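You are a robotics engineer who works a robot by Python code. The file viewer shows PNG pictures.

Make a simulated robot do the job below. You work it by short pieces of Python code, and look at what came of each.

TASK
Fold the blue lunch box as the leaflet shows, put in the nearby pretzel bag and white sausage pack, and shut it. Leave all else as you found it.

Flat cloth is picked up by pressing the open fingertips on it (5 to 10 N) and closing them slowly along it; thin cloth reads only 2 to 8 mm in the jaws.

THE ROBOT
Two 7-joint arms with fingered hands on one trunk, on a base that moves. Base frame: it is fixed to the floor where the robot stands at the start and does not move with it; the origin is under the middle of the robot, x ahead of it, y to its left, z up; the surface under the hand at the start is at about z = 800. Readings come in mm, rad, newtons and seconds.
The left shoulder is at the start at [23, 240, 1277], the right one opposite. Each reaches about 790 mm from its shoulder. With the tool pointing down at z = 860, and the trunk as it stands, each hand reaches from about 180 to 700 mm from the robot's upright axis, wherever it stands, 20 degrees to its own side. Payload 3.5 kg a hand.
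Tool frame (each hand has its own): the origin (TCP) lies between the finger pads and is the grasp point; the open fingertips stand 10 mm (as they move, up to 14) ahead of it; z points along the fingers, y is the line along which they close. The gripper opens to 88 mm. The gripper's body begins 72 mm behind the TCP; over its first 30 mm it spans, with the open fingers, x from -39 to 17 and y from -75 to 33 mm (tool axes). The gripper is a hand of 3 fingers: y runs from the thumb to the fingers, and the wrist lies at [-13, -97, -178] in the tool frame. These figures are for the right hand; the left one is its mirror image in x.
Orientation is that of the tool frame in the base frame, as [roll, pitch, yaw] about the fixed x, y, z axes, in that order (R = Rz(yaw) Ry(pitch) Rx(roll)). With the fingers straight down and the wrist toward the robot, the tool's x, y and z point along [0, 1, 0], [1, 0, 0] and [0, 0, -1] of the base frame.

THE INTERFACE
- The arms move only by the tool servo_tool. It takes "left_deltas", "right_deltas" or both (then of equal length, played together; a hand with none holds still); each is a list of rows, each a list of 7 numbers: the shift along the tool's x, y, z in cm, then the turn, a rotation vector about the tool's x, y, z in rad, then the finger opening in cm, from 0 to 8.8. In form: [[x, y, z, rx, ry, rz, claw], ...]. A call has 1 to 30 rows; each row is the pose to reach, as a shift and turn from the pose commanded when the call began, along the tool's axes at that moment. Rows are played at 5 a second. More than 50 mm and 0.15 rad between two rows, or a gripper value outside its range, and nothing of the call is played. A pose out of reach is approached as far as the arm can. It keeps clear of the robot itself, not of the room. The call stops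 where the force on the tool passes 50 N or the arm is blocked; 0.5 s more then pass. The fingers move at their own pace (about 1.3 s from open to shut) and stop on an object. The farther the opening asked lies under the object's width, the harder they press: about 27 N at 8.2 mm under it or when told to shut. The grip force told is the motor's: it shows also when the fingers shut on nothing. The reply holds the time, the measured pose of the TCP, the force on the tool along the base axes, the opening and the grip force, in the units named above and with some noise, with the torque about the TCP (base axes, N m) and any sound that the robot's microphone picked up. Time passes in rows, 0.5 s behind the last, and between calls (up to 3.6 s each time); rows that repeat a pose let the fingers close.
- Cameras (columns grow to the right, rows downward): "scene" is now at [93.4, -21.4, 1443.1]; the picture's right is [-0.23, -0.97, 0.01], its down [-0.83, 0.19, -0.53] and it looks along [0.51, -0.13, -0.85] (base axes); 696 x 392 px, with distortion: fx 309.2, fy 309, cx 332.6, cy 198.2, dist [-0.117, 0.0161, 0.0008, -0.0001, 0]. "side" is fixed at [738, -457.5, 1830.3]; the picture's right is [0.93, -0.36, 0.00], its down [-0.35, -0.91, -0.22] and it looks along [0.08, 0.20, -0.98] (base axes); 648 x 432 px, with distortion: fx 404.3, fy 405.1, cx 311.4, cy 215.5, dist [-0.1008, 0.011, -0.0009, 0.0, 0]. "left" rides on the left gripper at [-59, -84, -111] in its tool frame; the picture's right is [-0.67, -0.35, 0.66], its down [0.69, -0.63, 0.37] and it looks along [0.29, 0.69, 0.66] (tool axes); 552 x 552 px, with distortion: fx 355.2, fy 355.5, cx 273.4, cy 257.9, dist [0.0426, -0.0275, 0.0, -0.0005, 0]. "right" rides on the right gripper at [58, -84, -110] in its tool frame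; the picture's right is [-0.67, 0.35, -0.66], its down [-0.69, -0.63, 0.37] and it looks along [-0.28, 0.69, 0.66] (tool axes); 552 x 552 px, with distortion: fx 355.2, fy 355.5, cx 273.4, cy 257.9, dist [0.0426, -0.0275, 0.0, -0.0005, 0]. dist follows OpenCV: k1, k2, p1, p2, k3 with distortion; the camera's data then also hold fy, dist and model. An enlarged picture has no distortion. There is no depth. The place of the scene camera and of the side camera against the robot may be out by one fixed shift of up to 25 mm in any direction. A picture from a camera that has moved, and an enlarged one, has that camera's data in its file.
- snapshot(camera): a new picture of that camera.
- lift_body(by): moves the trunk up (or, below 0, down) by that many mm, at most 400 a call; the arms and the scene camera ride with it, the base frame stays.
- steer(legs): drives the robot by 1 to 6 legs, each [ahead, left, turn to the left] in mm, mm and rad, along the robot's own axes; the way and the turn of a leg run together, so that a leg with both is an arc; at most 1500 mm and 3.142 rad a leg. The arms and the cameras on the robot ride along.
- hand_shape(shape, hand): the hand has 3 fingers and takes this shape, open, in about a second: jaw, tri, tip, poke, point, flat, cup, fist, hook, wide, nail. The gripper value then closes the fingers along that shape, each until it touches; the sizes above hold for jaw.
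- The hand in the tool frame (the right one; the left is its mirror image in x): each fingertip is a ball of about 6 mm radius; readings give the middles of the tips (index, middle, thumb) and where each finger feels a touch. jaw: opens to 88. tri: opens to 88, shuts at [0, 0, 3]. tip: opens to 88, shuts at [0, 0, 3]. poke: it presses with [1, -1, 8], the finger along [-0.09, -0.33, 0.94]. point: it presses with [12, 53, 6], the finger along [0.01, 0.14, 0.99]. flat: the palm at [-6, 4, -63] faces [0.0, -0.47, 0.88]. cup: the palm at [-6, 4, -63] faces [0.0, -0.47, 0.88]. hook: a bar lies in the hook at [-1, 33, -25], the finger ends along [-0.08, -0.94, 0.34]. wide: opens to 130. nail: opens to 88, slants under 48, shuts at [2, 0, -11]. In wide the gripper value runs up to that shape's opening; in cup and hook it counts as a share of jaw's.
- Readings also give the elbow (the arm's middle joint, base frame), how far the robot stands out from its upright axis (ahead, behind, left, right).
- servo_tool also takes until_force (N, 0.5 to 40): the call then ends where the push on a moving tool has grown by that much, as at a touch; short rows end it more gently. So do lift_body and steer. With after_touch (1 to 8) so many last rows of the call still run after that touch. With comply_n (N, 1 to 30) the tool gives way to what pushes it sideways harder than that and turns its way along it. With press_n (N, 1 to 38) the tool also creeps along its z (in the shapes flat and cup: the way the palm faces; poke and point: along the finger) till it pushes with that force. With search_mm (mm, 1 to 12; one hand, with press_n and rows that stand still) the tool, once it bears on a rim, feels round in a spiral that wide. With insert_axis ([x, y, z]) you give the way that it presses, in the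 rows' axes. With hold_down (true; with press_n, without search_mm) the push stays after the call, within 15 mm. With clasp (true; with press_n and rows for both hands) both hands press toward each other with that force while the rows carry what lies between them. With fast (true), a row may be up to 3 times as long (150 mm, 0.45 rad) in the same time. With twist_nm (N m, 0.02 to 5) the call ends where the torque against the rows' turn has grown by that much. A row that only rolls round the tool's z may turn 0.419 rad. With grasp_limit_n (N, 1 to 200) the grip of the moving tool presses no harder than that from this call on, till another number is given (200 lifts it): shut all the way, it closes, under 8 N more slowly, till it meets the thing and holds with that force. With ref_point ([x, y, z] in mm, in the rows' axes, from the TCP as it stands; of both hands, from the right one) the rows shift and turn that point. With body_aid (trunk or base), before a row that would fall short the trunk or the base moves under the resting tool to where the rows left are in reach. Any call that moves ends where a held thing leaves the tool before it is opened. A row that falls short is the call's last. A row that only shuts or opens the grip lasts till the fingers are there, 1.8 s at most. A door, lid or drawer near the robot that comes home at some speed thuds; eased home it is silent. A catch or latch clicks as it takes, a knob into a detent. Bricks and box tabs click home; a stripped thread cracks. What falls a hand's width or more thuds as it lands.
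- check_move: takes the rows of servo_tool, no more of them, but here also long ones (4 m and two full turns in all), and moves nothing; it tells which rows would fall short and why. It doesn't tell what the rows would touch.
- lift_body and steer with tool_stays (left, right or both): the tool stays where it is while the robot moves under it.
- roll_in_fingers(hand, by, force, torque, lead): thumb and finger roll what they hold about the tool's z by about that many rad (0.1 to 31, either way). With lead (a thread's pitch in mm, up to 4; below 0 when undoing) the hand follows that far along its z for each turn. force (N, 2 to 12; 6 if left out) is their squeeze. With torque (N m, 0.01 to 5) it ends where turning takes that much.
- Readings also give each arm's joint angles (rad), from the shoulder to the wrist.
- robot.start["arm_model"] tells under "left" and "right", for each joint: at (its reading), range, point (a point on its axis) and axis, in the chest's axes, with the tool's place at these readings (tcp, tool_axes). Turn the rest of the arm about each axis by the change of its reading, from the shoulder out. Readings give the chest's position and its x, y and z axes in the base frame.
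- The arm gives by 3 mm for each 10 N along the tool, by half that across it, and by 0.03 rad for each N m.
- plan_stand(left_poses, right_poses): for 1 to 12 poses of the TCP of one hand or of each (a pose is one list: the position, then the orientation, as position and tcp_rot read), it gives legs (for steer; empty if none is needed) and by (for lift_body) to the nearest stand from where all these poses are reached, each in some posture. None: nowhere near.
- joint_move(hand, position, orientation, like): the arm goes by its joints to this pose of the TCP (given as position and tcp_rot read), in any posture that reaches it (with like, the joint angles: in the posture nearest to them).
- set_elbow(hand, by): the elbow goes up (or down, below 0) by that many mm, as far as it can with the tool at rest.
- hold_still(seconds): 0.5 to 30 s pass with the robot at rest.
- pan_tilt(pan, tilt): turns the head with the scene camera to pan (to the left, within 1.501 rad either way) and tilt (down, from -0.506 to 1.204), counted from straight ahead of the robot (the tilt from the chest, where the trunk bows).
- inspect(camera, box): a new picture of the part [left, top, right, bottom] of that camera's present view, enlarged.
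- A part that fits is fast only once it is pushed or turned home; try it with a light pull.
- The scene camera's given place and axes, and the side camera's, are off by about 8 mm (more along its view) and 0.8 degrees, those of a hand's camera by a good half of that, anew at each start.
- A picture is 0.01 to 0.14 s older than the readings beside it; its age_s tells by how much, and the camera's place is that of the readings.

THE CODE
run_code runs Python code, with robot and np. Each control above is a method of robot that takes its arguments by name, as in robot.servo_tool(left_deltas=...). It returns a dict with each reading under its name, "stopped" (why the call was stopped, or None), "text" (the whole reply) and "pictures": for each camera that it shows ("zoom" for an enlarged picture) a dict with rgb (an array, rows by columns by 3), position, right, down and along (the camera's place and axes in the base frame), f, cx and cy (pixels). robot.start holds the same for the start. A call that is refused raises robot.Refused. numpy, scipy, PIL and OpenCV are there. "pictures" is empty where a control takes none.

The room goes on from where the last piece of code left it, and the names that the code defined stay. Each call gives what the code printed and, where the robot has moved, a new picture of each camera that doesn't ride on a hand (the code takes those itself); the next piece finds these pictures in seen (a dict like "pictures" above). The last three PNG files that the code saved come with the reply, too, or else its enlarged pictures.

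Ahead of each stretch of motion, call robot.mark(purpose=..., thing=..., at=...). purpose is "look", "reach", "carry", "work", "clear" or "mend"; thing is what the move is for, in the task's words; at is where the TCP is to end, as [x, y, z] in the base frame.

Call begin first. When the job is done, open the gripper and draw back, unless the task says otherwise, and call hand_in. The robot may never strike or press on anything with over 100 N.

Request:
begin()

```text
The code runs in /workdir/runs/start0.
time_s: 0.0
left_position: [383.0, 132.8, 1011.3]
left_tcp_rot: [-3.14, 0.0, 1.571]
left_ft_force: [0.3, 0.7, 0.2]
left_wrist_torque: [-0.01, -0.04, -0.01]
left_width: 87.8
left_grasp_force: 0.0
left_shape: jaw
left_fingertips: [[-5.4, 48.5, 2.2], [8.9, 49.9, 3.1], [-0.3, -49.9, 0.7]]
left_joint angles: [0.18, -0.126, -0.253, 2.306, 0.585, -2.318, 0.993]
left_elbow: [93.5, 190.4, 984.7]
right_position: [381.7, -242.2, 924.2]
right_tcp_rot: [-3.138, 0.001, 1.571]
right_ft_force: [0.2, 0.4, 0.4]
right_wrist_torque: [-0.01, -0.04, 0.04]
right_width: 87.5
right_grasp_force: 0.0
right_shape: jaw
right_fingertips: [[4.7, 48.9, 2.5], [-9.4, 49.7, 3.2], [0.8, -50.0, 1.2]]
right_joint angles: [-0.031, 0.15, -0.047, 2.199, 0.649, -1.792, 0.677]
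right_elbow: [28.9, -287.9, 976.7]
trunk travel left (down, up): [-352.0, 103.0]
robot x, y, heading: [-1.2, 2.7, 0.002]
stands out: [447.0, 230.0, 302.0, 338.0]
chest position: [-20.1, -1.9, 1276.9]
chest axes: [[0.9995, 0.0, -0.0307], [0.0, 1.0, 0.0005], [0.0307, -0.0005, 0.9995]]
head pan, tilt: [-0.23, 0.983]
at 0 s; pictures: scene, side
```

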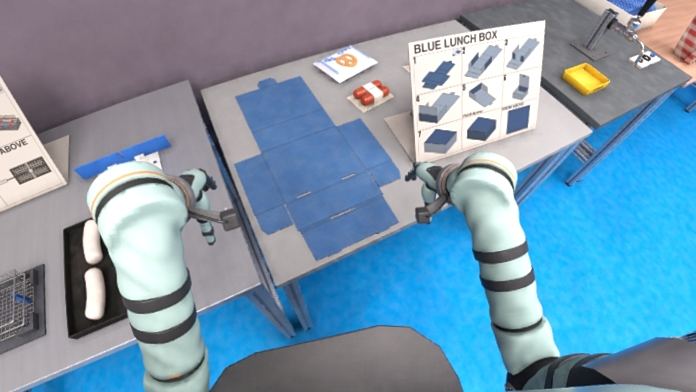

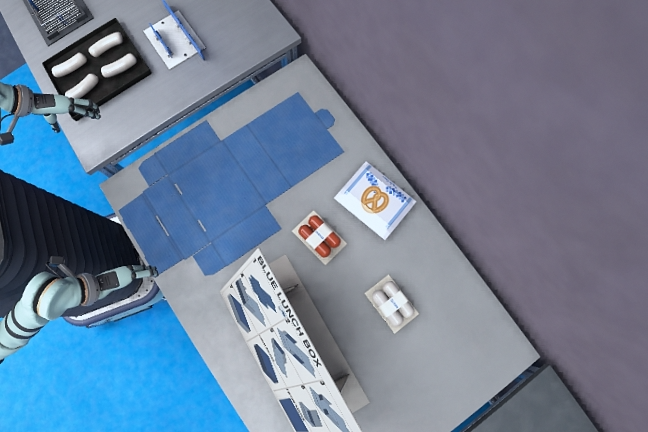

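```python
print(robot.start.keys())
from PIL import Image
import cv2
def save(p,name): Image.fromarray(np.asarray(p['rgb']).astype(np.uint8)).save(name)
r=robot.inspect(camera='scene',box=[400,15,560,170]); save(r['pictures']['zoom'],'leaf.png'); print(r['text']); print({k:v for k,v in r['pictures']['zoom'].items() if k!='rgb'}, r['pictures']['zoom']['rgb'].shape)
r=robot.inspect(camera='scene',box=[215,65,415,275]); save(r['pictures']['zoom'],'blank.png'); zs=r['pictures']['zoom']
r=robot.inspect(camera='side',box=[100,80,360,290]); save(r['pictures']['zoom'],'blank2.png'); zd=r['pictures']['zoom']
print(robot.start['arm_model'])
```

```text
dict_keys(['stopped', 'text', 'time_s', 'left_position', 'left_tcp_rot', 'left_ft_force', 'left_wrist_torque', 'left_width', 'left_grasp_force', 'left_shape', 'left_fingertips', 'left_joint angles', 'left_elbow', 'right_position', 'right_tcp_rot', 'right_ft_force', 'right_wrist_torque', 'right_width', 'right_grasp_force', 'right_shape', 'right_fingertips', 'right_joint angles', 'right_elbow', 'trunk travel left (down, up)', 'robot x, y, heading', 'stands out', 'chest position', 'chest axes', 'head pan, tilt', 'pictures', 'arm_model'])
2.18 times; it has an f, cx and cy of its own
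{'position': array([  93.4,  -21.4, 1443.1]), 'right': array([-0.2289, -0.9734,  0.0066]), 'down': array([-0.8263,  0.1907, -0.53  ]), 'along': array([ 0.5146, -0.1267, -0.848 ]), 'f': 674.1, 'cx': -5.8, 'cy': 451.3, 'age_s': 0.108} (390, 696, 3)
{'left': {'at': [0.17977, -0.12514, -0.25325, 2.30471, 0.58503, -2.31762, 0.99362], 'range': [[-1.15192, 2.96706], [-0.40143, 2.56563], [-2.56563, 2.56563], [0.03491, 2.51327], [-2.86234, 2.86234], [-2.86234, 2.86234], [-3.00197, 3.00197]], 'point': [[38.7, 173.6, 1.1], [42.3, 240.9, 1.4], [57.1, 229.2, -87.0], [118.6, 193.2, -287.5], [193.6, 172.3, -231.4], [307.0, 146.0, -75.8], [341.5, 146.0, -118.6]], 'axis': [[0.0003, -0.9555, -0.2951], [0.9837, -0.0528, 0.1718], [-0.1639, 0.1297, 0.9779], [-0.3181, -0.9453, 0.0721], [-0.5836, 0.1353, -0.8007], [-0.8788, -0.4728, -0.064], [-0.6259, -0.0001, 0.7799]], 'slides': [False, False, False, False, False, False, False], 'tcp': [409.3, 133.3, -250.5], 'tool_axes': [[-0.0004, 1.0, -0.0001], [0.9995, 0.0004, 0.0305], [0.0305, -0.0001, -0.9995]]}, 'right': {'at': [-0.03107, 0.1508, -0.04643, 2.19981, 0.64944, -1.79228, 0.67754], 'range': [[-1.15192, 2.96706], [-0.40143, 2.56563], [-2.56563, 2.56563], [0.03491, 2.51327], [-2.86234, 2.86234], [-2.86234, 2.86234], [-3.00197, 3.00197]], 'point': [[38.7, -172.4, 1.2], [38.1, -239.8, 1.3], [35.4, -253.4, -88.0], [58.0, -284.1, -297.3], [149.8, -276.2, -270.4], [310.1, -253.2, -163.0], [344.6, -253.2, -205.9]], 'axis': [[-0.0003, -0.9552, 0.296], [-0.9995, 0.0092, 0.0287], [-0.0297, -0.1506, -0.9881], [0.0416, -0.9879, 0.1493], [0.825, 0.1182, 0.5526], [0.7364, -0.6747, -0.0499], [0.626, -0.0004, -0.7798]], 'slides': [False, False, False, False, False, False, False], 'tcp': [412.4, -240.6, -337.8], 'tool_axes': [[-0.0001, 1.0, -0.0005], [0.9995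, 0.0001, 0.0306], [0.0306, -0.0005, -0.9995]]}}
at 0 s; pictures: leaf.png, blank.png, blank2.png
```

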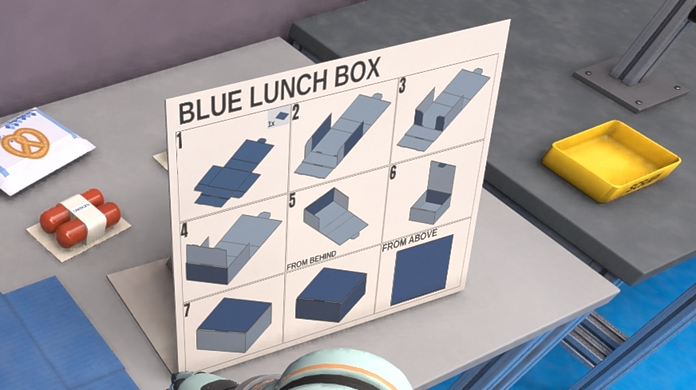

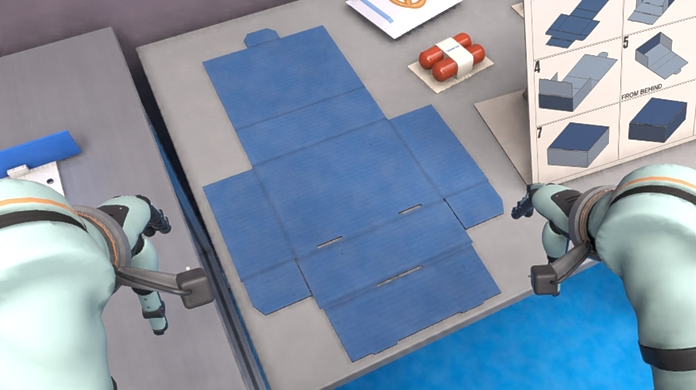

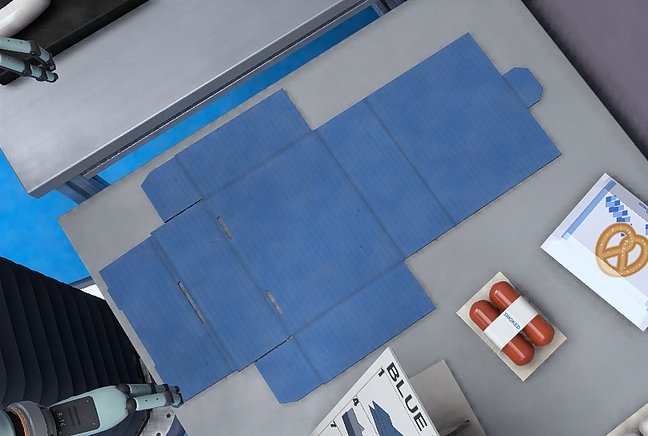

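```python
def zoom(cam,box,name,up=1):
    r=robot.inspect(camera=cam,box=box); p=r['pictures']['zoom']
    im=Image.fromarray(np.asarray(p['rgb']).astype(np.uint8))
    if up!=1: im=im.resize((int(im.width*up),int(im.height*up)),Image.LANCZOS)
    im.save(name); return p
zoom('scene',[410,45,480,100],'l1.png',1.6)
zoom('scene',[470,35,545,90],'l2.png',1.6)
zoom('scene',[410,80,490,130],'l3.png',1.6)
```

```text
at 0 s; pictures: l1.png, l2.png, l3.png
```

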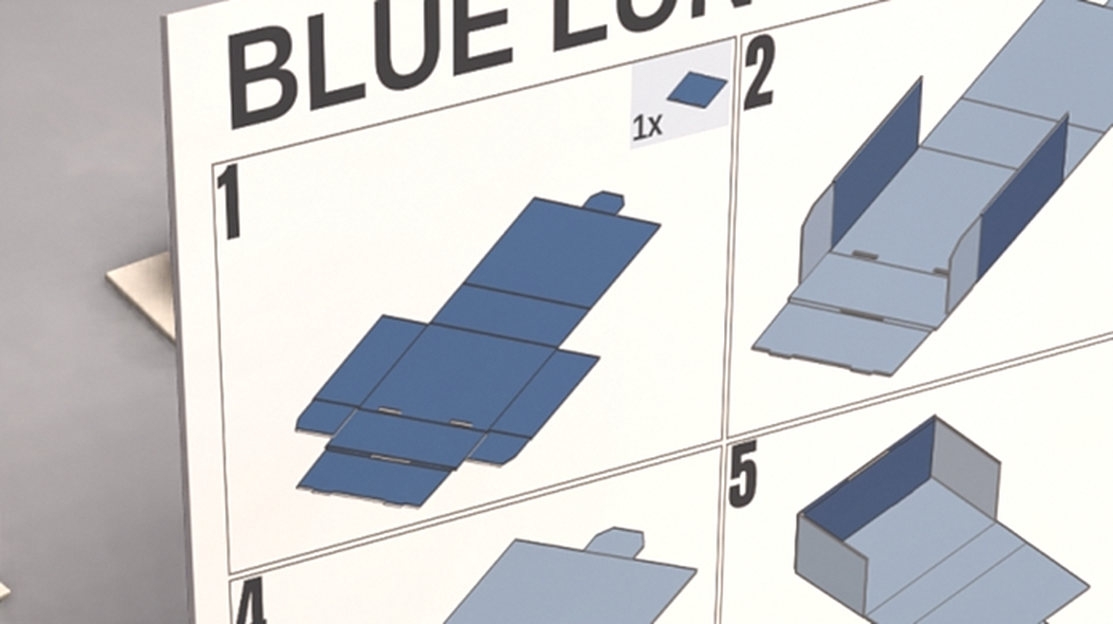

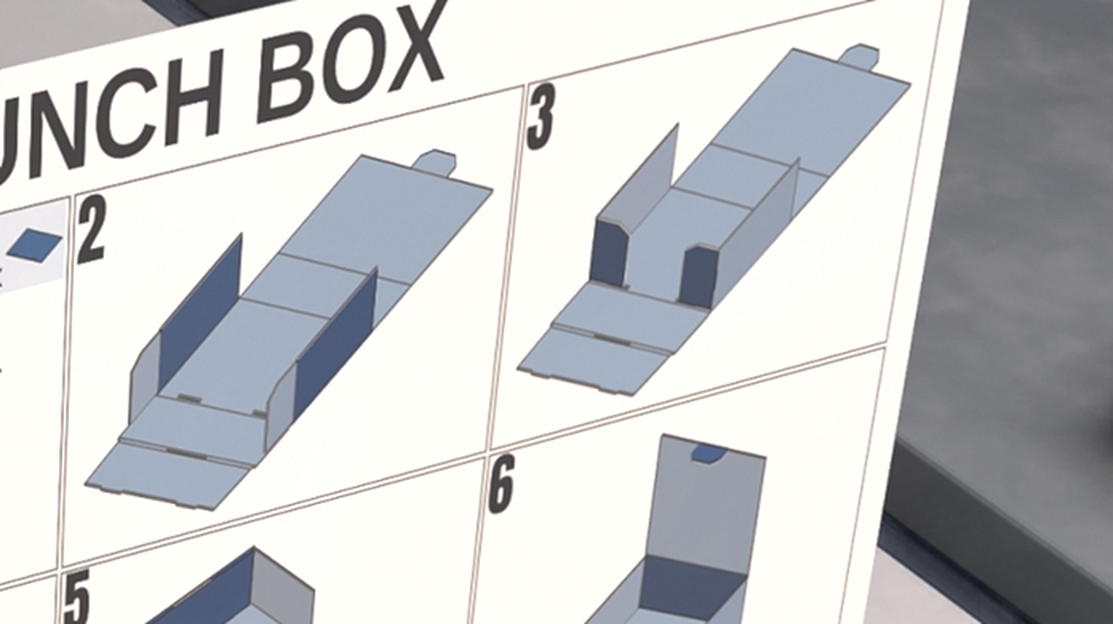

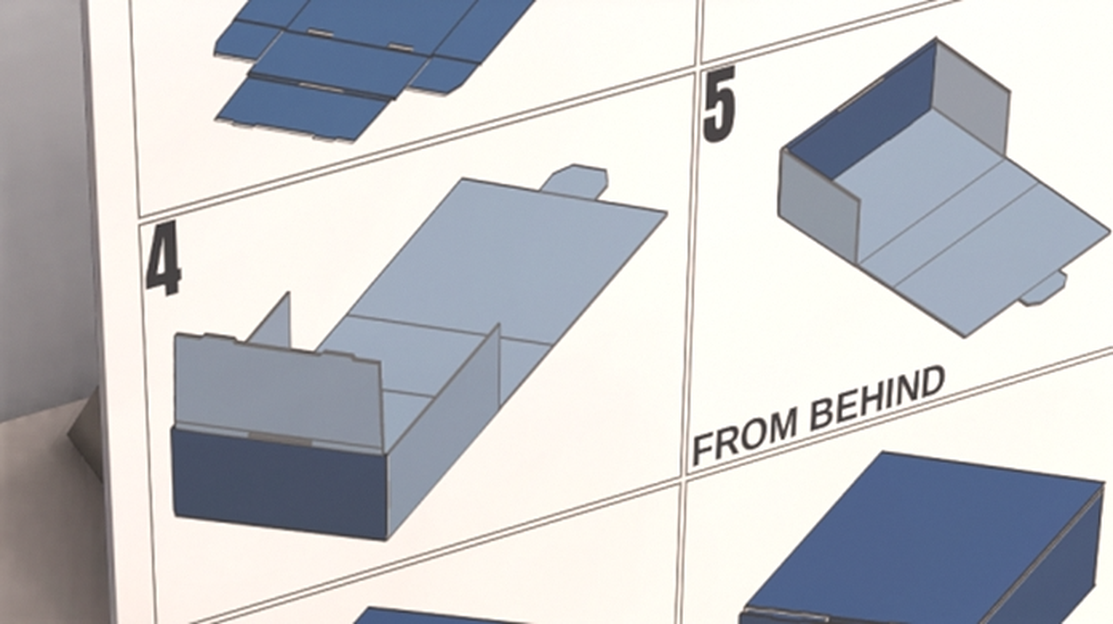

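```python
zoom('scene',[470,65,545,115],'l4.png',1.6)
zoom('scene',[415,110,495,160],'l5.png',1.6)
zoom('side',[280,150,440,340],'l6.png',1.6)
```

```text
at 0 s; pictures: l4.png, l5.png, l6.png
```

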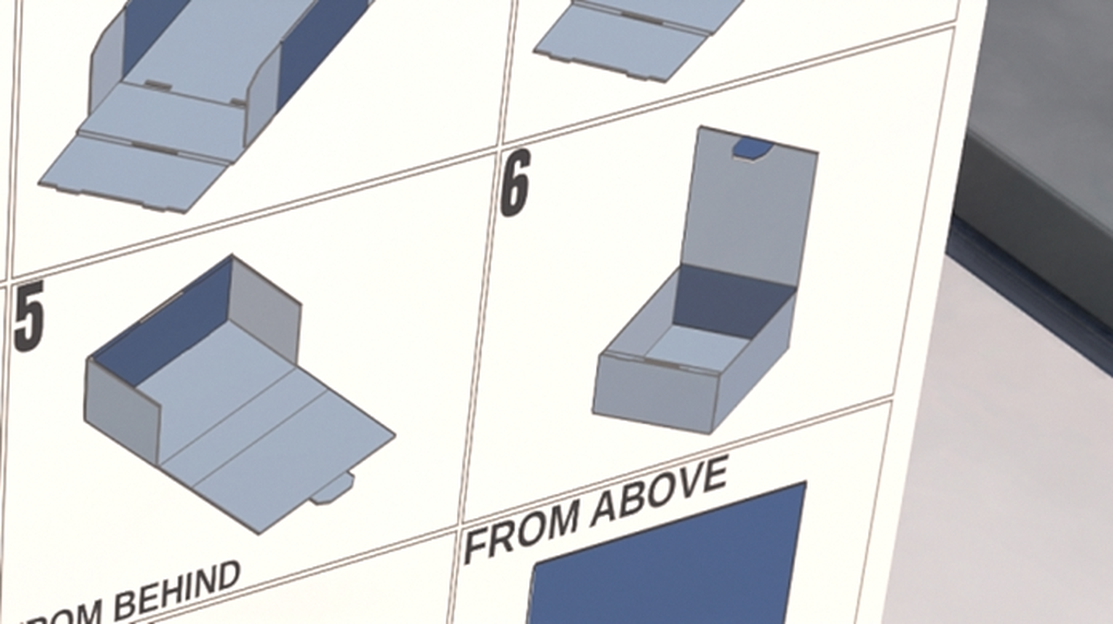

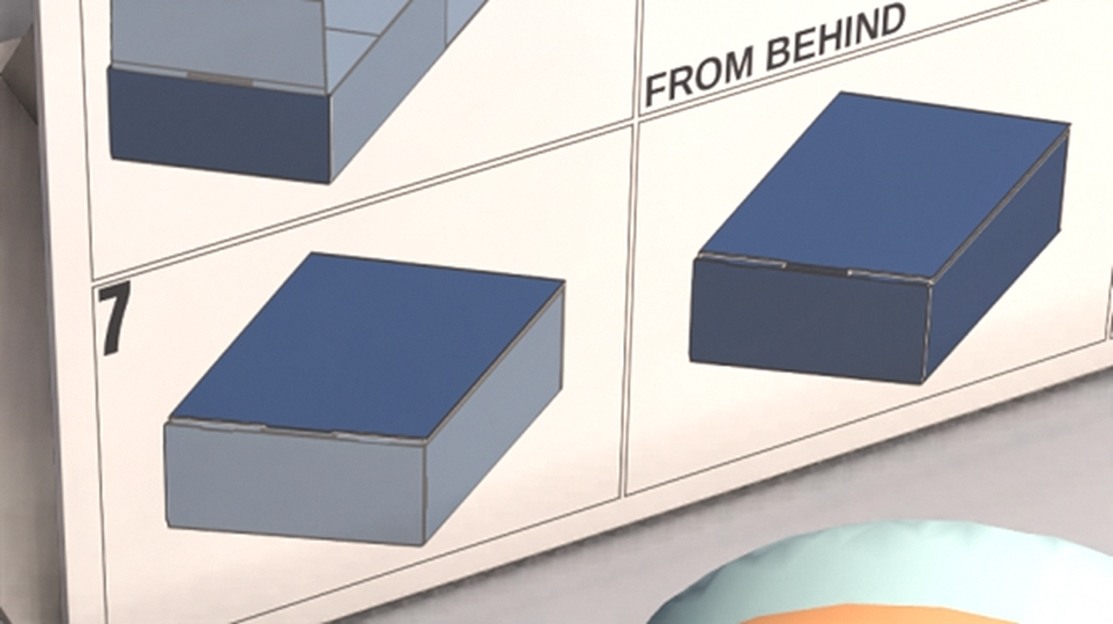

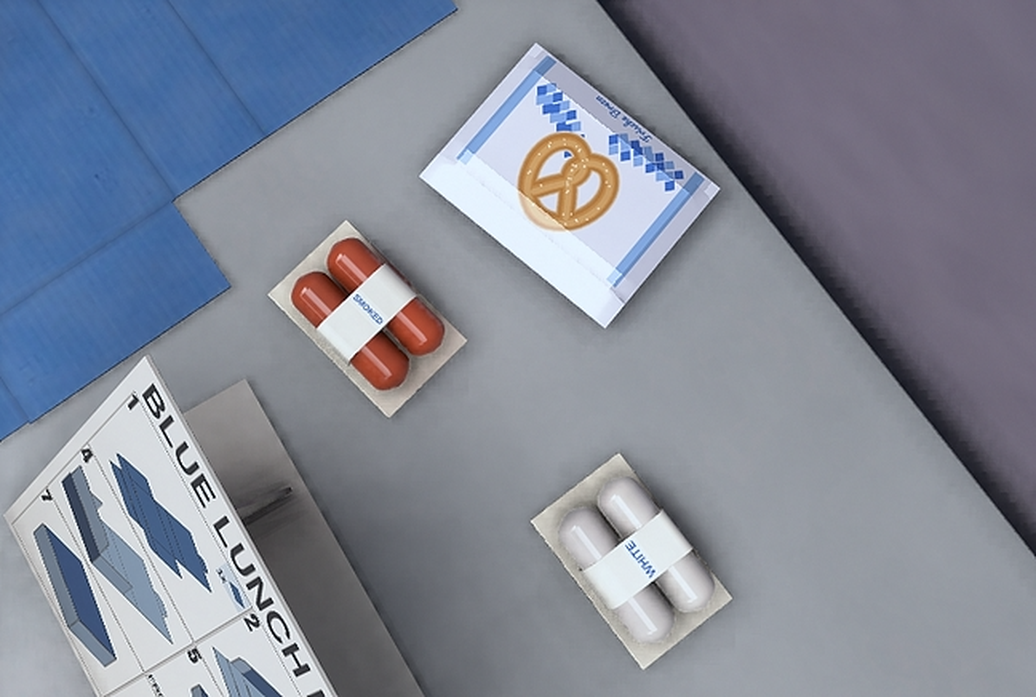

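```python
def ray(p,u,v):
    d=np.array(p['along'])+np.array(p['right'])*(u-p['cx'])/p['f']+np.array(p['down'])*(v-p['cy'])/p['f']
    return np.array(p['position'],float),d/np.linalg.norm(d)
def onz(p,u,v,z=800):
    o,d=ray(p,u,v); return o+d*(z-o[2])/d[2]
def proj(p,X):
    q=np.array(X,float)-np.array(p['position'])
    z=q@np.array(p['along']); return np.array([p['cx']+p['f']*(q@np.array(p['right']))/z,p['cy']+p['f']*(q@np.array(p['down']))/z])
def tri(rays):
    A=np.zeros((3,3));b=np.zeros(3)
    for o,d in rays:
        M=np.eye(3)-np.outer(d,d);A+=M;b+=M@o
    X=np.linalg.solve(A,b)
    return X,[np.linalg.norm(np.cross(X-o,d)) for o,d in rays]
pts={'lidL':((203,62),(469,32)),'lidR':((323,26),(561,155)),'inL':((352,361),(99,272)),'inR':((500,292),(181,405)),'sideL_back':((203,187),(283,89)),'sideR_back':((430,105),(436,310)),'baseBL':((253,168),(313,131)),'baseBR':((386,120),(404,260))}
for k,(a,b) in pts.items():
    print(k,tri([ray(zs,*a),ray(zd,*b)]),onz(zs,*a).round(1),onz(zd,*b).round(1))
A=zoom('scene',[230,170,400,270],'a.png',1.6)
B=zoom('side',[105,130,255,290],'b.png',1.6)
C=zoom('side',[205,80,355,240],'c.png',1.6)
```

```text
lidL (array([913.83867576,  96.83963671, 809.82757282]), [np.float64(2.667275109192141), np.float64(2.6672751091919427)]) [924.1  96.2 800. ] [916.5 105.1 800. ]
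lidR (array([ 963.0944503 , -118.41786073,  811.45820871]), [np.float64(4.069084797144711), np.float64(4.069084797144679)]) [ 975.2 -123.5  800. ] [ 967.5 -110.6  800. ]
inL (array([339.36993473, -43.21291621, 792.80604995]), [np.float64(3.45663454393792), np.float64(3.456634543937916)]) [334.8 -45.9 800. ] [343.6 -42.9 800. ]
inR (array([ 389.49206029, -250.89041613,  794.10077053]), [np.float64(5.8466513064660655), np.float64(5.846651306466222)]) [ 383.5 -253.6  800. ] [ 394.9 -247.4  800. ]
sideL_back (array([646.94240872, 114.72020215, 800.76048754]), [np.float64(1.557734055126881), np.float64(1.5577340551269196)]) [646.5 113.4 800. ] [647.3 116.8 800. ]
sideR_back (array([ 734.45447703, -253.83373135,  804.08916255]), [np.float64(4.239912576885364), np.float64(4.239912576885416)]) [ 735.7 -258.7  800. ] [ 736.5 -249.2  800. ]
baseBL (array([665.7537589 ,  39.72052274, 802.45450917]), [np.float64(2.2186321997235297), np.float64(2.2186321997233445)]) [666.4  38.  800. ] [666.3  43.2 800. ]
baseBR (array([ 718.63263121, -176.35506687,  803.13236808]), [np.float64(4.221241970020122), np.float64(4.221241970020044)]) [ 718.8 -180.5  800. ] [ 720.5 -171.6  800. ]
at 0 s; pictures: a.png, b.png, c.png
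```

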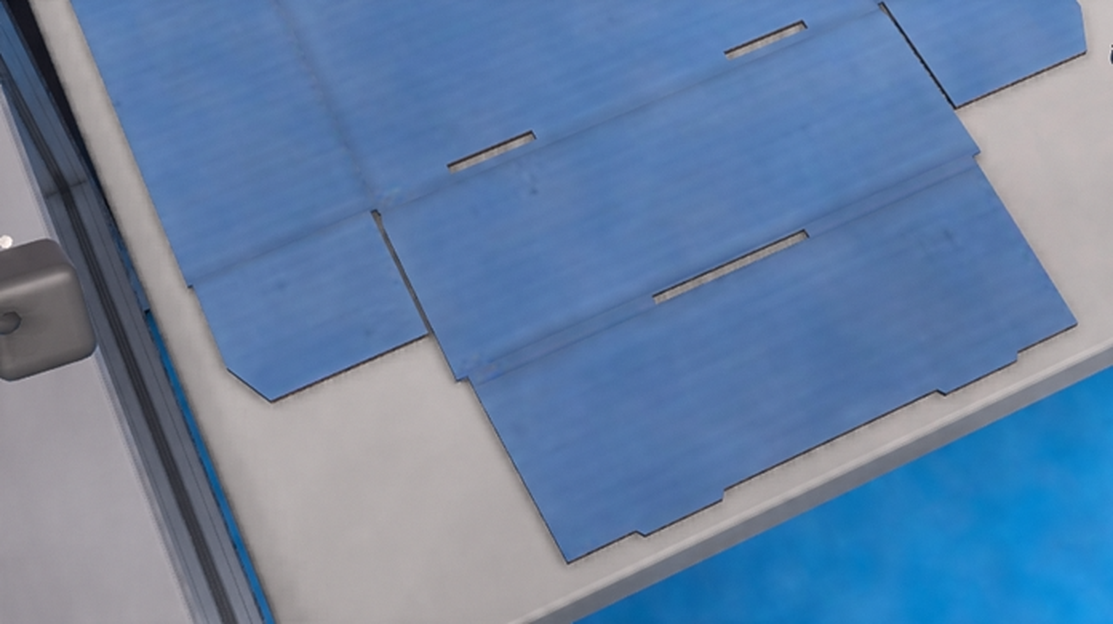

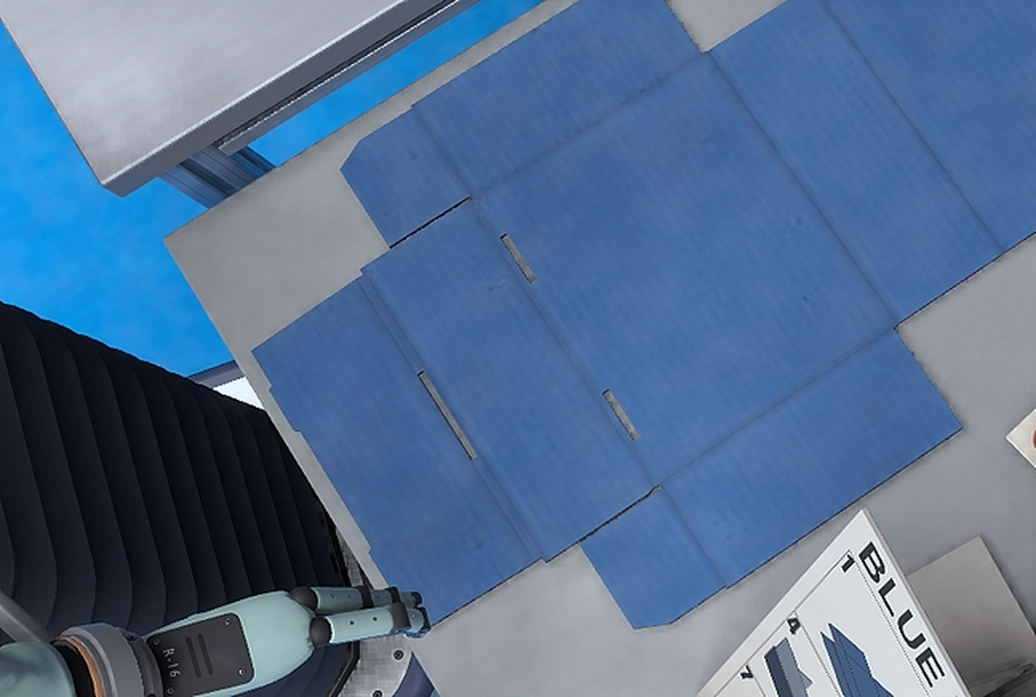

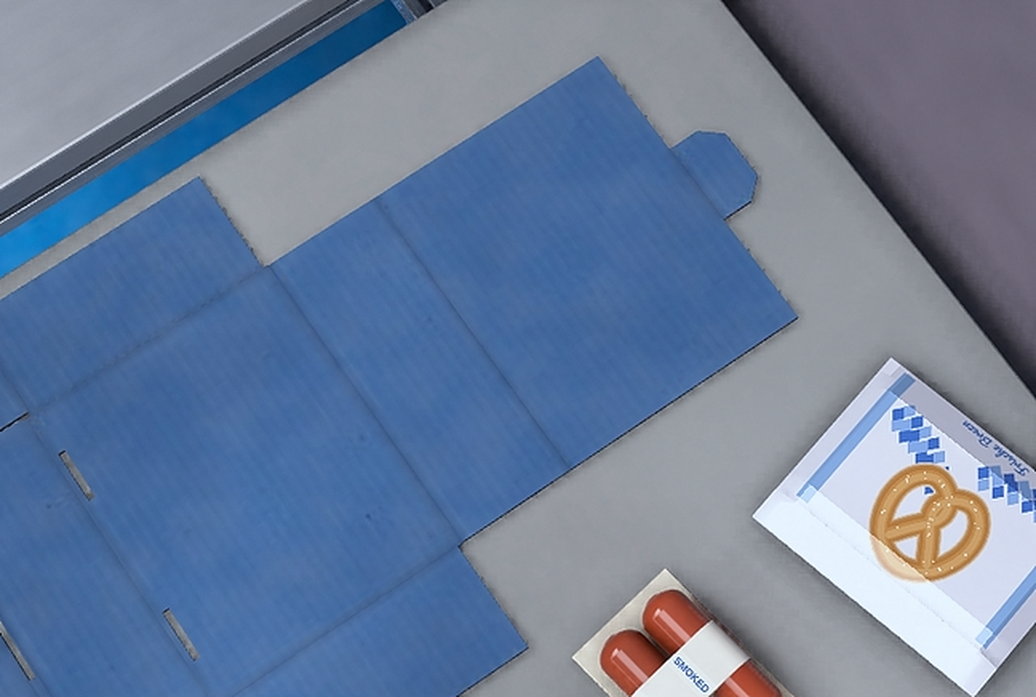

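```python
def snap(cam,name=None,up=1):
    p=robot.snapshot(camera=cam)['pictures'][cam]
    if name:
        im=Image.fromarray(np.asarray(p['rgb']).astype(np.uint8))
        if up!=1: im=im.resize((int(im.width*up),int(im.height*up)),Image.LANCZOS)
        im.save(name)
    return p
L0=snap('left','L0.png',1.6); R0=snap('right','R0.png',1.6)
print({k:v for k,v in R0.items() if k!='rgb'})
print({k:v for k,v in robot.start['pictures']['scene'].items() if k!='rgb'})
```

```text
{'position': array([ 300.5, -183.6, 1035.6]), 'right': array([ 0.3488, -0.6703,  0.655 ]), 'down': array([-0.6313, -0.6846, -0.3644]), 'along': array([ 0.6927, -0.2864, -0.662 ]), 'f': 355.2, 'cx': 273.4, 'cy': 257.9, 'fy': 355.5, 'dist': array([ 0.0426, -0.0275,  0.    , -0.0005,  0.    ]), 'model': 'radial', 'age_s': 0.12}
{'position': array([  93.4,  -21.4, 1443.1]), 'right': array([-0.2289, -0.9734,  0.0066]), 'down': array([-0.8263,  0.1907, -0.53  ]), 'along': array([ 0.5146, -0.1267, -0.848 ]), 'f': 309.2, 'cx': 332.6, 'cy': 198.2, 'fy': 309.0, 'dist': array([-1.17e-01,  1.61e-02,  8.00e-04, -1.00e-04,  0.00e+00]), 'model': 'radial', 'age_s': 0.108}
at 0 s; pictures: L0.png, R0.png
```

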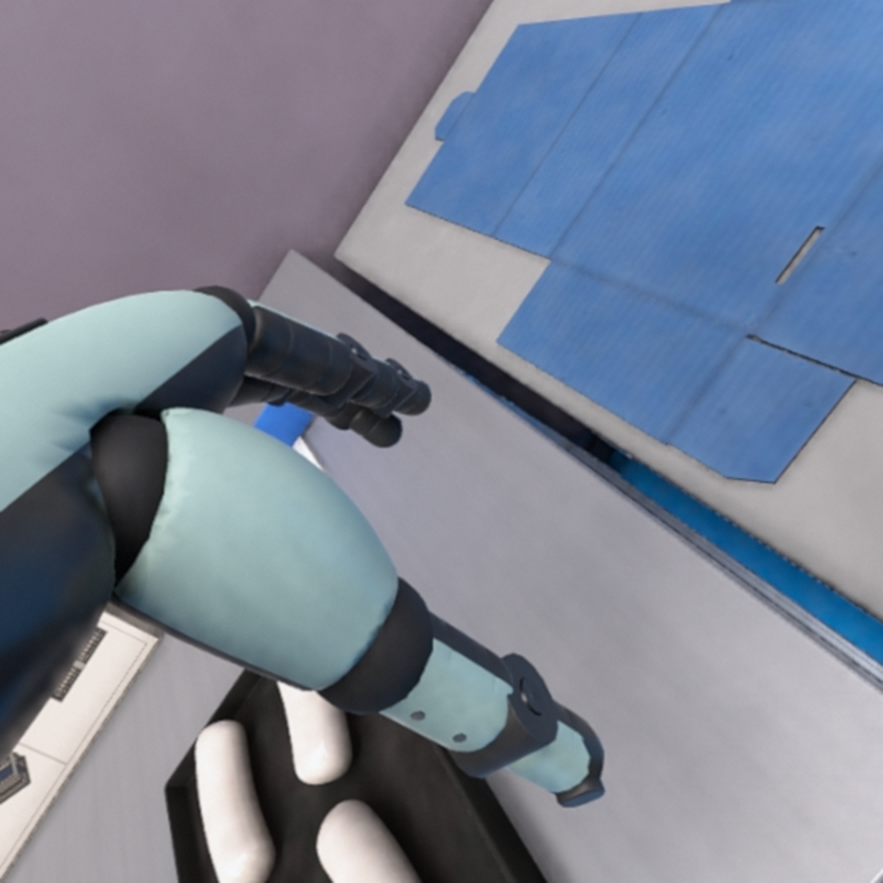

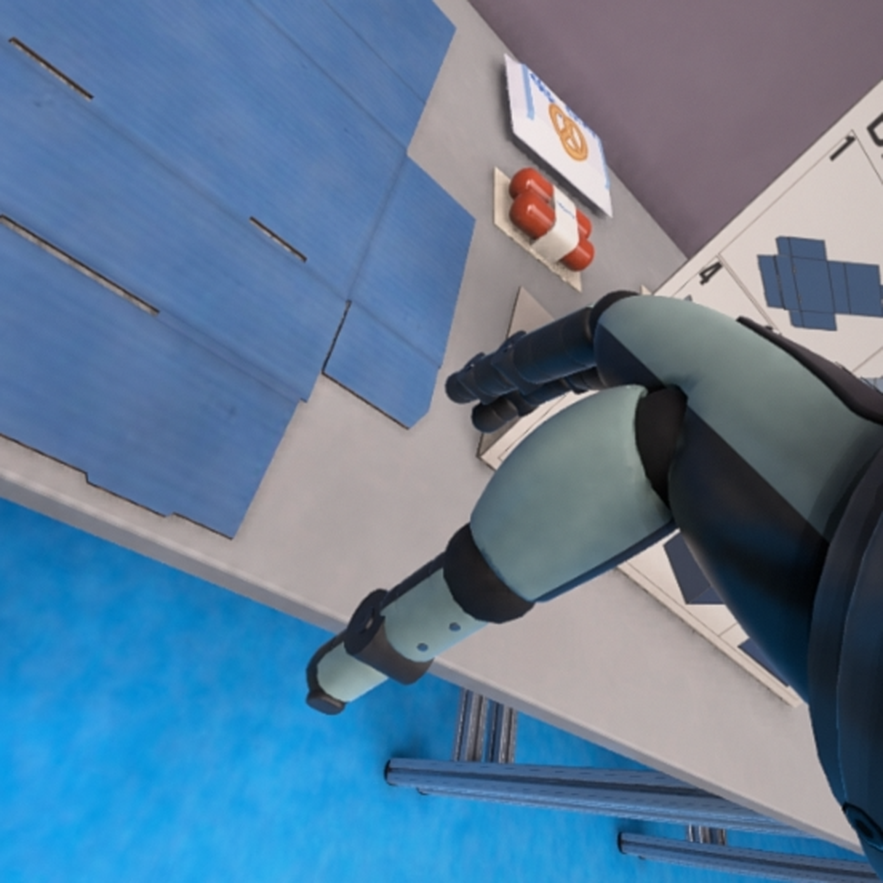

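```python
def ray(p,u,v):
    if 'dist' in p and p.get('dist') is not None:
        K=np.array([[p['f'],0,p['cx']],[0,p.get('fy',p['f']),p['cy']],[0,0,1.]])
        xy=cv2.undistortPointsIter(np.array([[[u,v]]],float),K,np.array(p['dist'],float),None,None,(3,50,1e-9))[0,0]
    else: xy=((u-p['cx'])/p['f'],(v-p['cy'])/p['f'])
    d=np.array(p['along'])+np.array(p['right'])*xy[0]+np.array(p['down'])*xy[1]
    return np.array(p['position'],float),d/np.linalg.norm(d)
def proj(p,X):
    q=np.array(X,float)-np.array(p['position'])
    z=q@np.array(p['along']); x=(q@np.array(p['right']))/z; y=(q@np.array(p['down']))/z
    if 'dist' in p and p.get('dist') is not None:
        k1,k2,p1,p2,k3=p['dist']; r2=x*x+y*y; c=1+k1*r2+k2*r2*r2+k3*r2**3
        x,y=x*c+2*p1*x*y+p2*(r2+2*x*x), y*c+p1*(r2+2*y*y)+2*p2*x*y
    return np.array([p['cx']+p['f']*x,p['cy']+p.get('fy',p['f'])*y])
def U(u,v,s=1.6): return ((u+.5)/s-.5,(v+.5)/s-.5)
obs={
'inL':[('A',568,561),('B',252,350)],
'inR':[('A',1076,323),('R',232,537)],
'earLc':[('A',428,333),('B',390,246),('L',856,378)],
'earLtip':[('A',272,400),('B',341,170),('L',775,482)],
'earLtop':[('A',227,368),('B',360,140),('L',727,477)],
'earRc':[('A',955,106),('B',581,543),('R',323,373)],
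'earRtip':[('A',1086,52),('B',635,629),('R',409,428)],
'cutL':[('A',375,211),('B',469,198),('L',749,336)],
'cutR':[('A',881,4),('B',659,487),('R',349,301)],
'sideLb':[('C',199,177),('L',498,342)],
'sideRb':[('B',962,429),('C',528,648),('R',475,219)],
'baseBL':[('B',702,53),('C',264,266),('L',550,260)],
'baseBR':[('B',897,327),('C',460,545),('R',407,154)],
'lidL':[('C',598,56),('L',405,204)],
'lidR':[('C',798,318),('L',518,25),('R',455,28)],
'frontL':[('A',457,379),('B',361,270)],
'frontR':[('A',980,153),('B',547,561),('R',307,401)],
'slotL_l':[('A',449,168),('B',503,236),('L',779,282)],
'slotL_r':[('A',534,134),('B',533,280),('L',820,228)],
'slotR_l':[('A',726,55),('B',606,391),('R',252,219)],
'slotR_r':[('A',805,24),('B',636,438),('R',305,260)],
'topslot_l':[('A',655,299),('B',421,373)],
'topslot_r':[('A',807,234),('B',474,458),('R',157,313)],
}
cams={'A':A,'B':B,'C':C,'L':L0,'R':R0}
for k,o in obs.items():
    print(k,*[(c,onz(cams[c],*U(u,v),802).round(1)[:2].tolist()) for c,u,v in o])
```

```text
inL ('A', [333.6, -45.7]) ('B', [344.5, -42.6])
inR ('A', [382.8, -253.6]) ('R', [403.5, -230.0])
earLc ('A', [434.3, -12.3]) ('B', [442.5, -8.9]) ('L', [436.3, 2.9])
earLtip ('A', [419.7, 48.7]) ('B', [427.5, 50.6]) ('L', [420.3, 65.0])
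earLtop ('A', [436.7, 63.5]) ('B', [444.2, 65.7]) ('L', [437.6, 79.9])
earRc ('A', [488.6, -239.3]) ('B', [498.0, -230.1]) ('R', [503.2, -215.0])
earRtip ('A', [502.3, -301.0]) ('B', [512.5, -290.8]) ('R', [518.7, -273.3])
cutL ('A', [492.3, -0.7]) ('B', [497.7, 3.6]) ('L', [493.7, 16.4])
cutR ('A', [545.5, -224.7]) ('B', [552.3, -214.7]) ('R', [557.7, -199.7])
sideLb ('C', [646.5, 117.1]) ('L', [642.5, 133.0])
sideRb ('B', [736.0, -247.5]) ('C', [736.8, -246.8]) ('R', [738.8, -229.7])
baseBL ('B', [665.3, 43.4]) ('C', [666.1, 44.2]) ('L', [665.9, 58.8])
baseBR ('B', [720.7, -172.6]) ('C', [720.2, -171.9]) ('R', [721.3, -157.8])
lidL ('C', [914.9, 104.6]) ('L', [915.3, 120.7])
lidR ('C', [967.9, -110.2]) ('L', [973.4, -97.0]) ('R', [959.2, -95.5])
frontL ('A', [412.8, -19.7]) ('B', [421.3, -17.4])
frontR ('A', [464.5, -242.1]) ('B', [475.7, -233.1]) ('R', [482.2, -217.9])
slotL_l ('A', [505.5, -32.5]) ('B', [510.4, -28.1]) ('L', [507.4, -16.2])
slotL_r ('A', [513.9, -68.8]) ('B', [519.5, -62.3]) ('L', [516.1, -51.3])
slotR_l ('A', [534.5, -154.2]) ('B', [540.4, -146.2]) ('R', [547.2, -133.1])
slotR_r ('A', [542.6, -190.5]) ('B', [548.6, -180.9]) ('R', [554.9, -166.5])
topslot_l ('A', [429.1, -99.5]) ('B', [437.7, -94.3])
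topslot_r ('A', [443.8, -164.0]) ('B', [452.8, -157.0]) ('R', [461.2, -142.8])
at 0 s; pictures: none, as the robot has not moved
```

```python
from scipy.spatial.transform import Rotation as Rot
from scipy.optimize import least_squares
def Rm(rpy): return Rot.from_euler('xyz',rpy).as_matrix()
st=robot.start
def tipsW(r,h): return np.array(r[h+'_position'])+np.array(r[h+'_fingertips'])@Rm(r[h+'_tcp_rot']).T
def draw(p,Xs,name,up=2,box=None,col=(255,0,0),lines=None):
    im=cv2.resize(np.asarray(p['rgb']).astype(np.uint8),None,fx=up,fy=up,interpolation=cv2.INTER_CUBIC)
    for X in Xs:
        u=(proj(p,X)+.5)*up-.5
        if np.all(np.abs(u)<1e4): cv2.circle(im,(int(round(u[0])),int(round(u[1]))),3,col,-1)
    for L in (lines or []):
        for a,b in zip(L[:-1],L[1:]):
            q=np.array([(proj(p,np.array(a)+(np.array(b)-np.array(a))*t)+.5)*up-.5 for t in np.linspace(0,1,12)])
            if np.all(np.abs(q)<1e4): cv2.polylines(im,[np.round(q).astype(np.int32)],False,(255,255,0),1,cv2.LINE_AA)
    Image.fromarray(im).save(name)
zr=robot.inspect(camera='right',box=[170,190,350,470])['pictures']['zoom']
draw(zr,tipsW(st,'right'),'a.png',1.6)
zl=robot.inspect(camera='left',box=[200,200,400,520])['pictures']['zoom']
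draw(zl,tipsW(st,'left'),'b.png',1.6)
z3=robot.inspect(camera='scene',box=[180,160,440,260])['pictures']['zoom']
draw(z3,list(tipsW(st,'right'))+list(tipsW(st,'left')),'c.png',2)
```

```text
at 0 s; pictures: a.png, b.png, c.png
```

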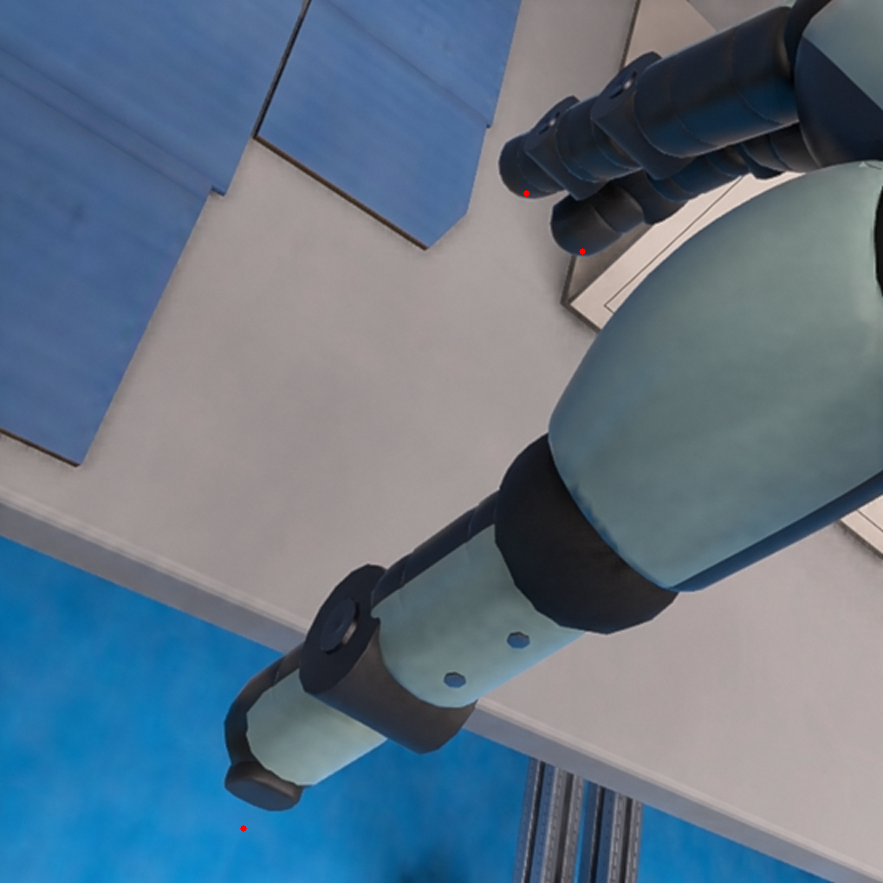

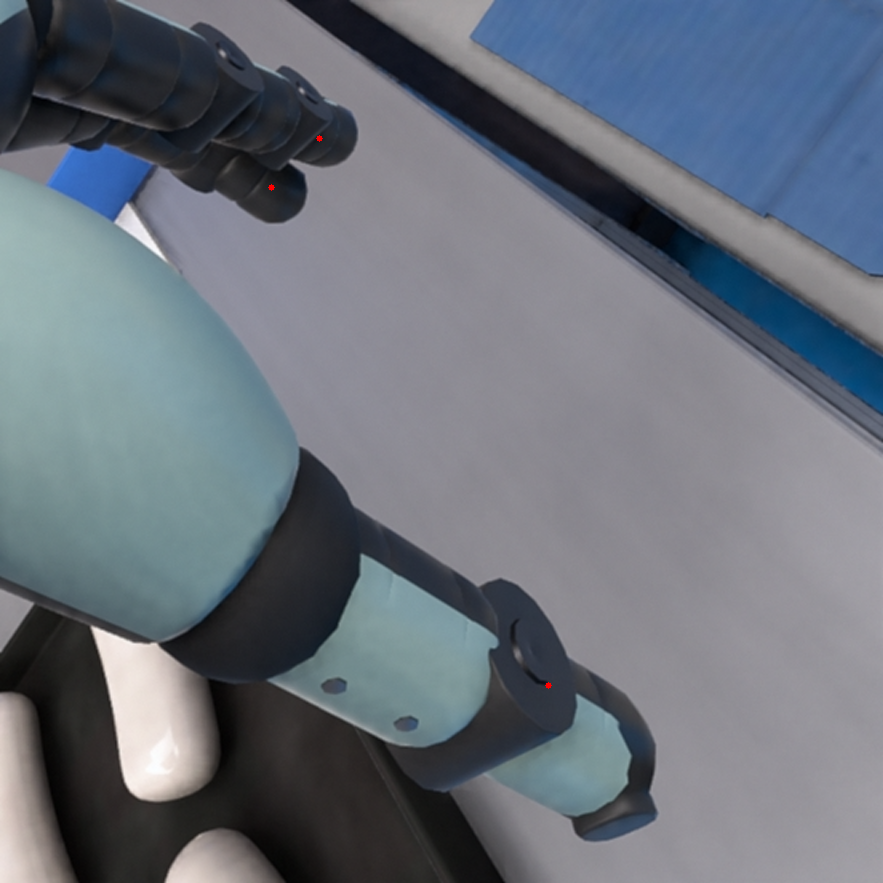

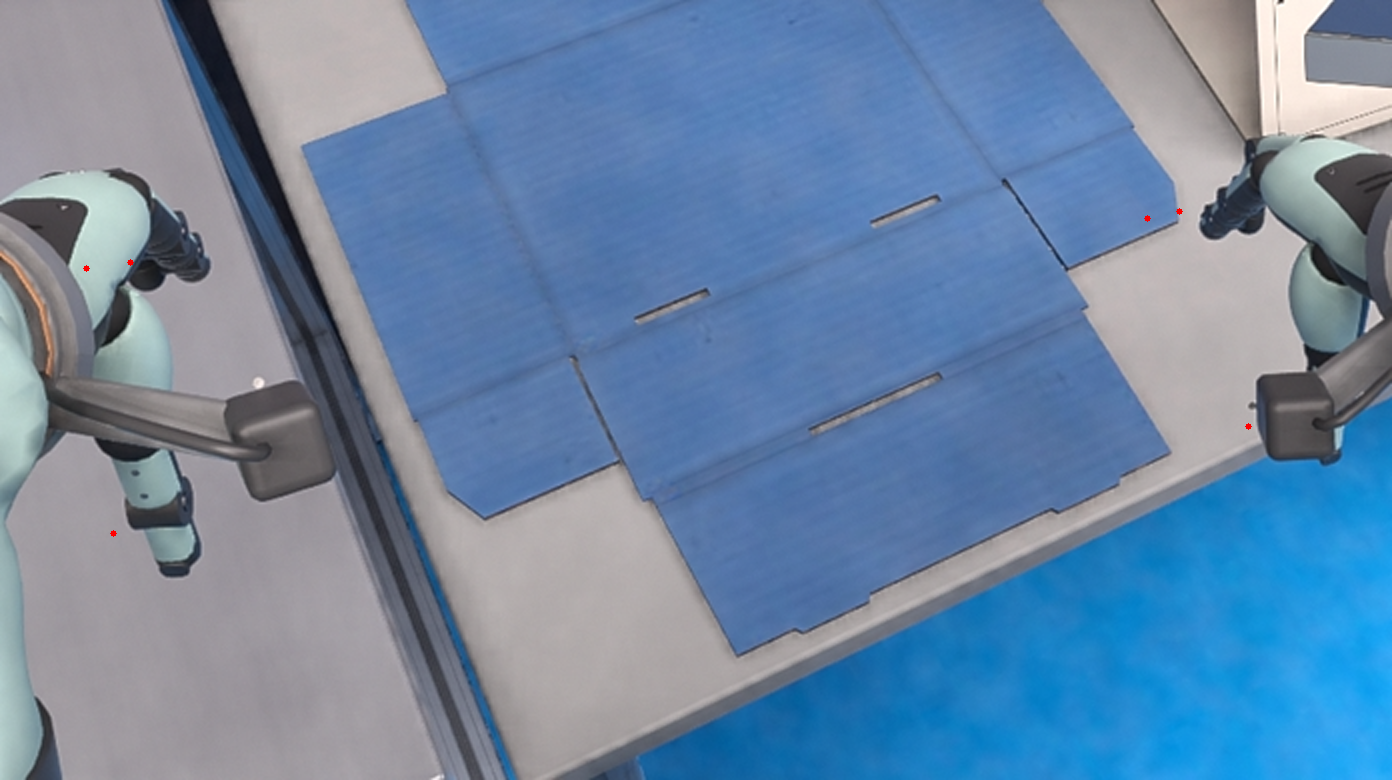

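```python
z4=robot.inspect(camera='side',box=[40,75,140,145])['pictures']['zoom']
draw(z4,tipsW(st,'left'),'a.png',1.6)
z5=robot.inspect(camera='side',box=[85,240,185,310])['pictures']['zoom']
draw(z5,tipsW(st,'right'),'b.png',1.6)
```

```text
at 0 s; pictures: a.png, b.png
```

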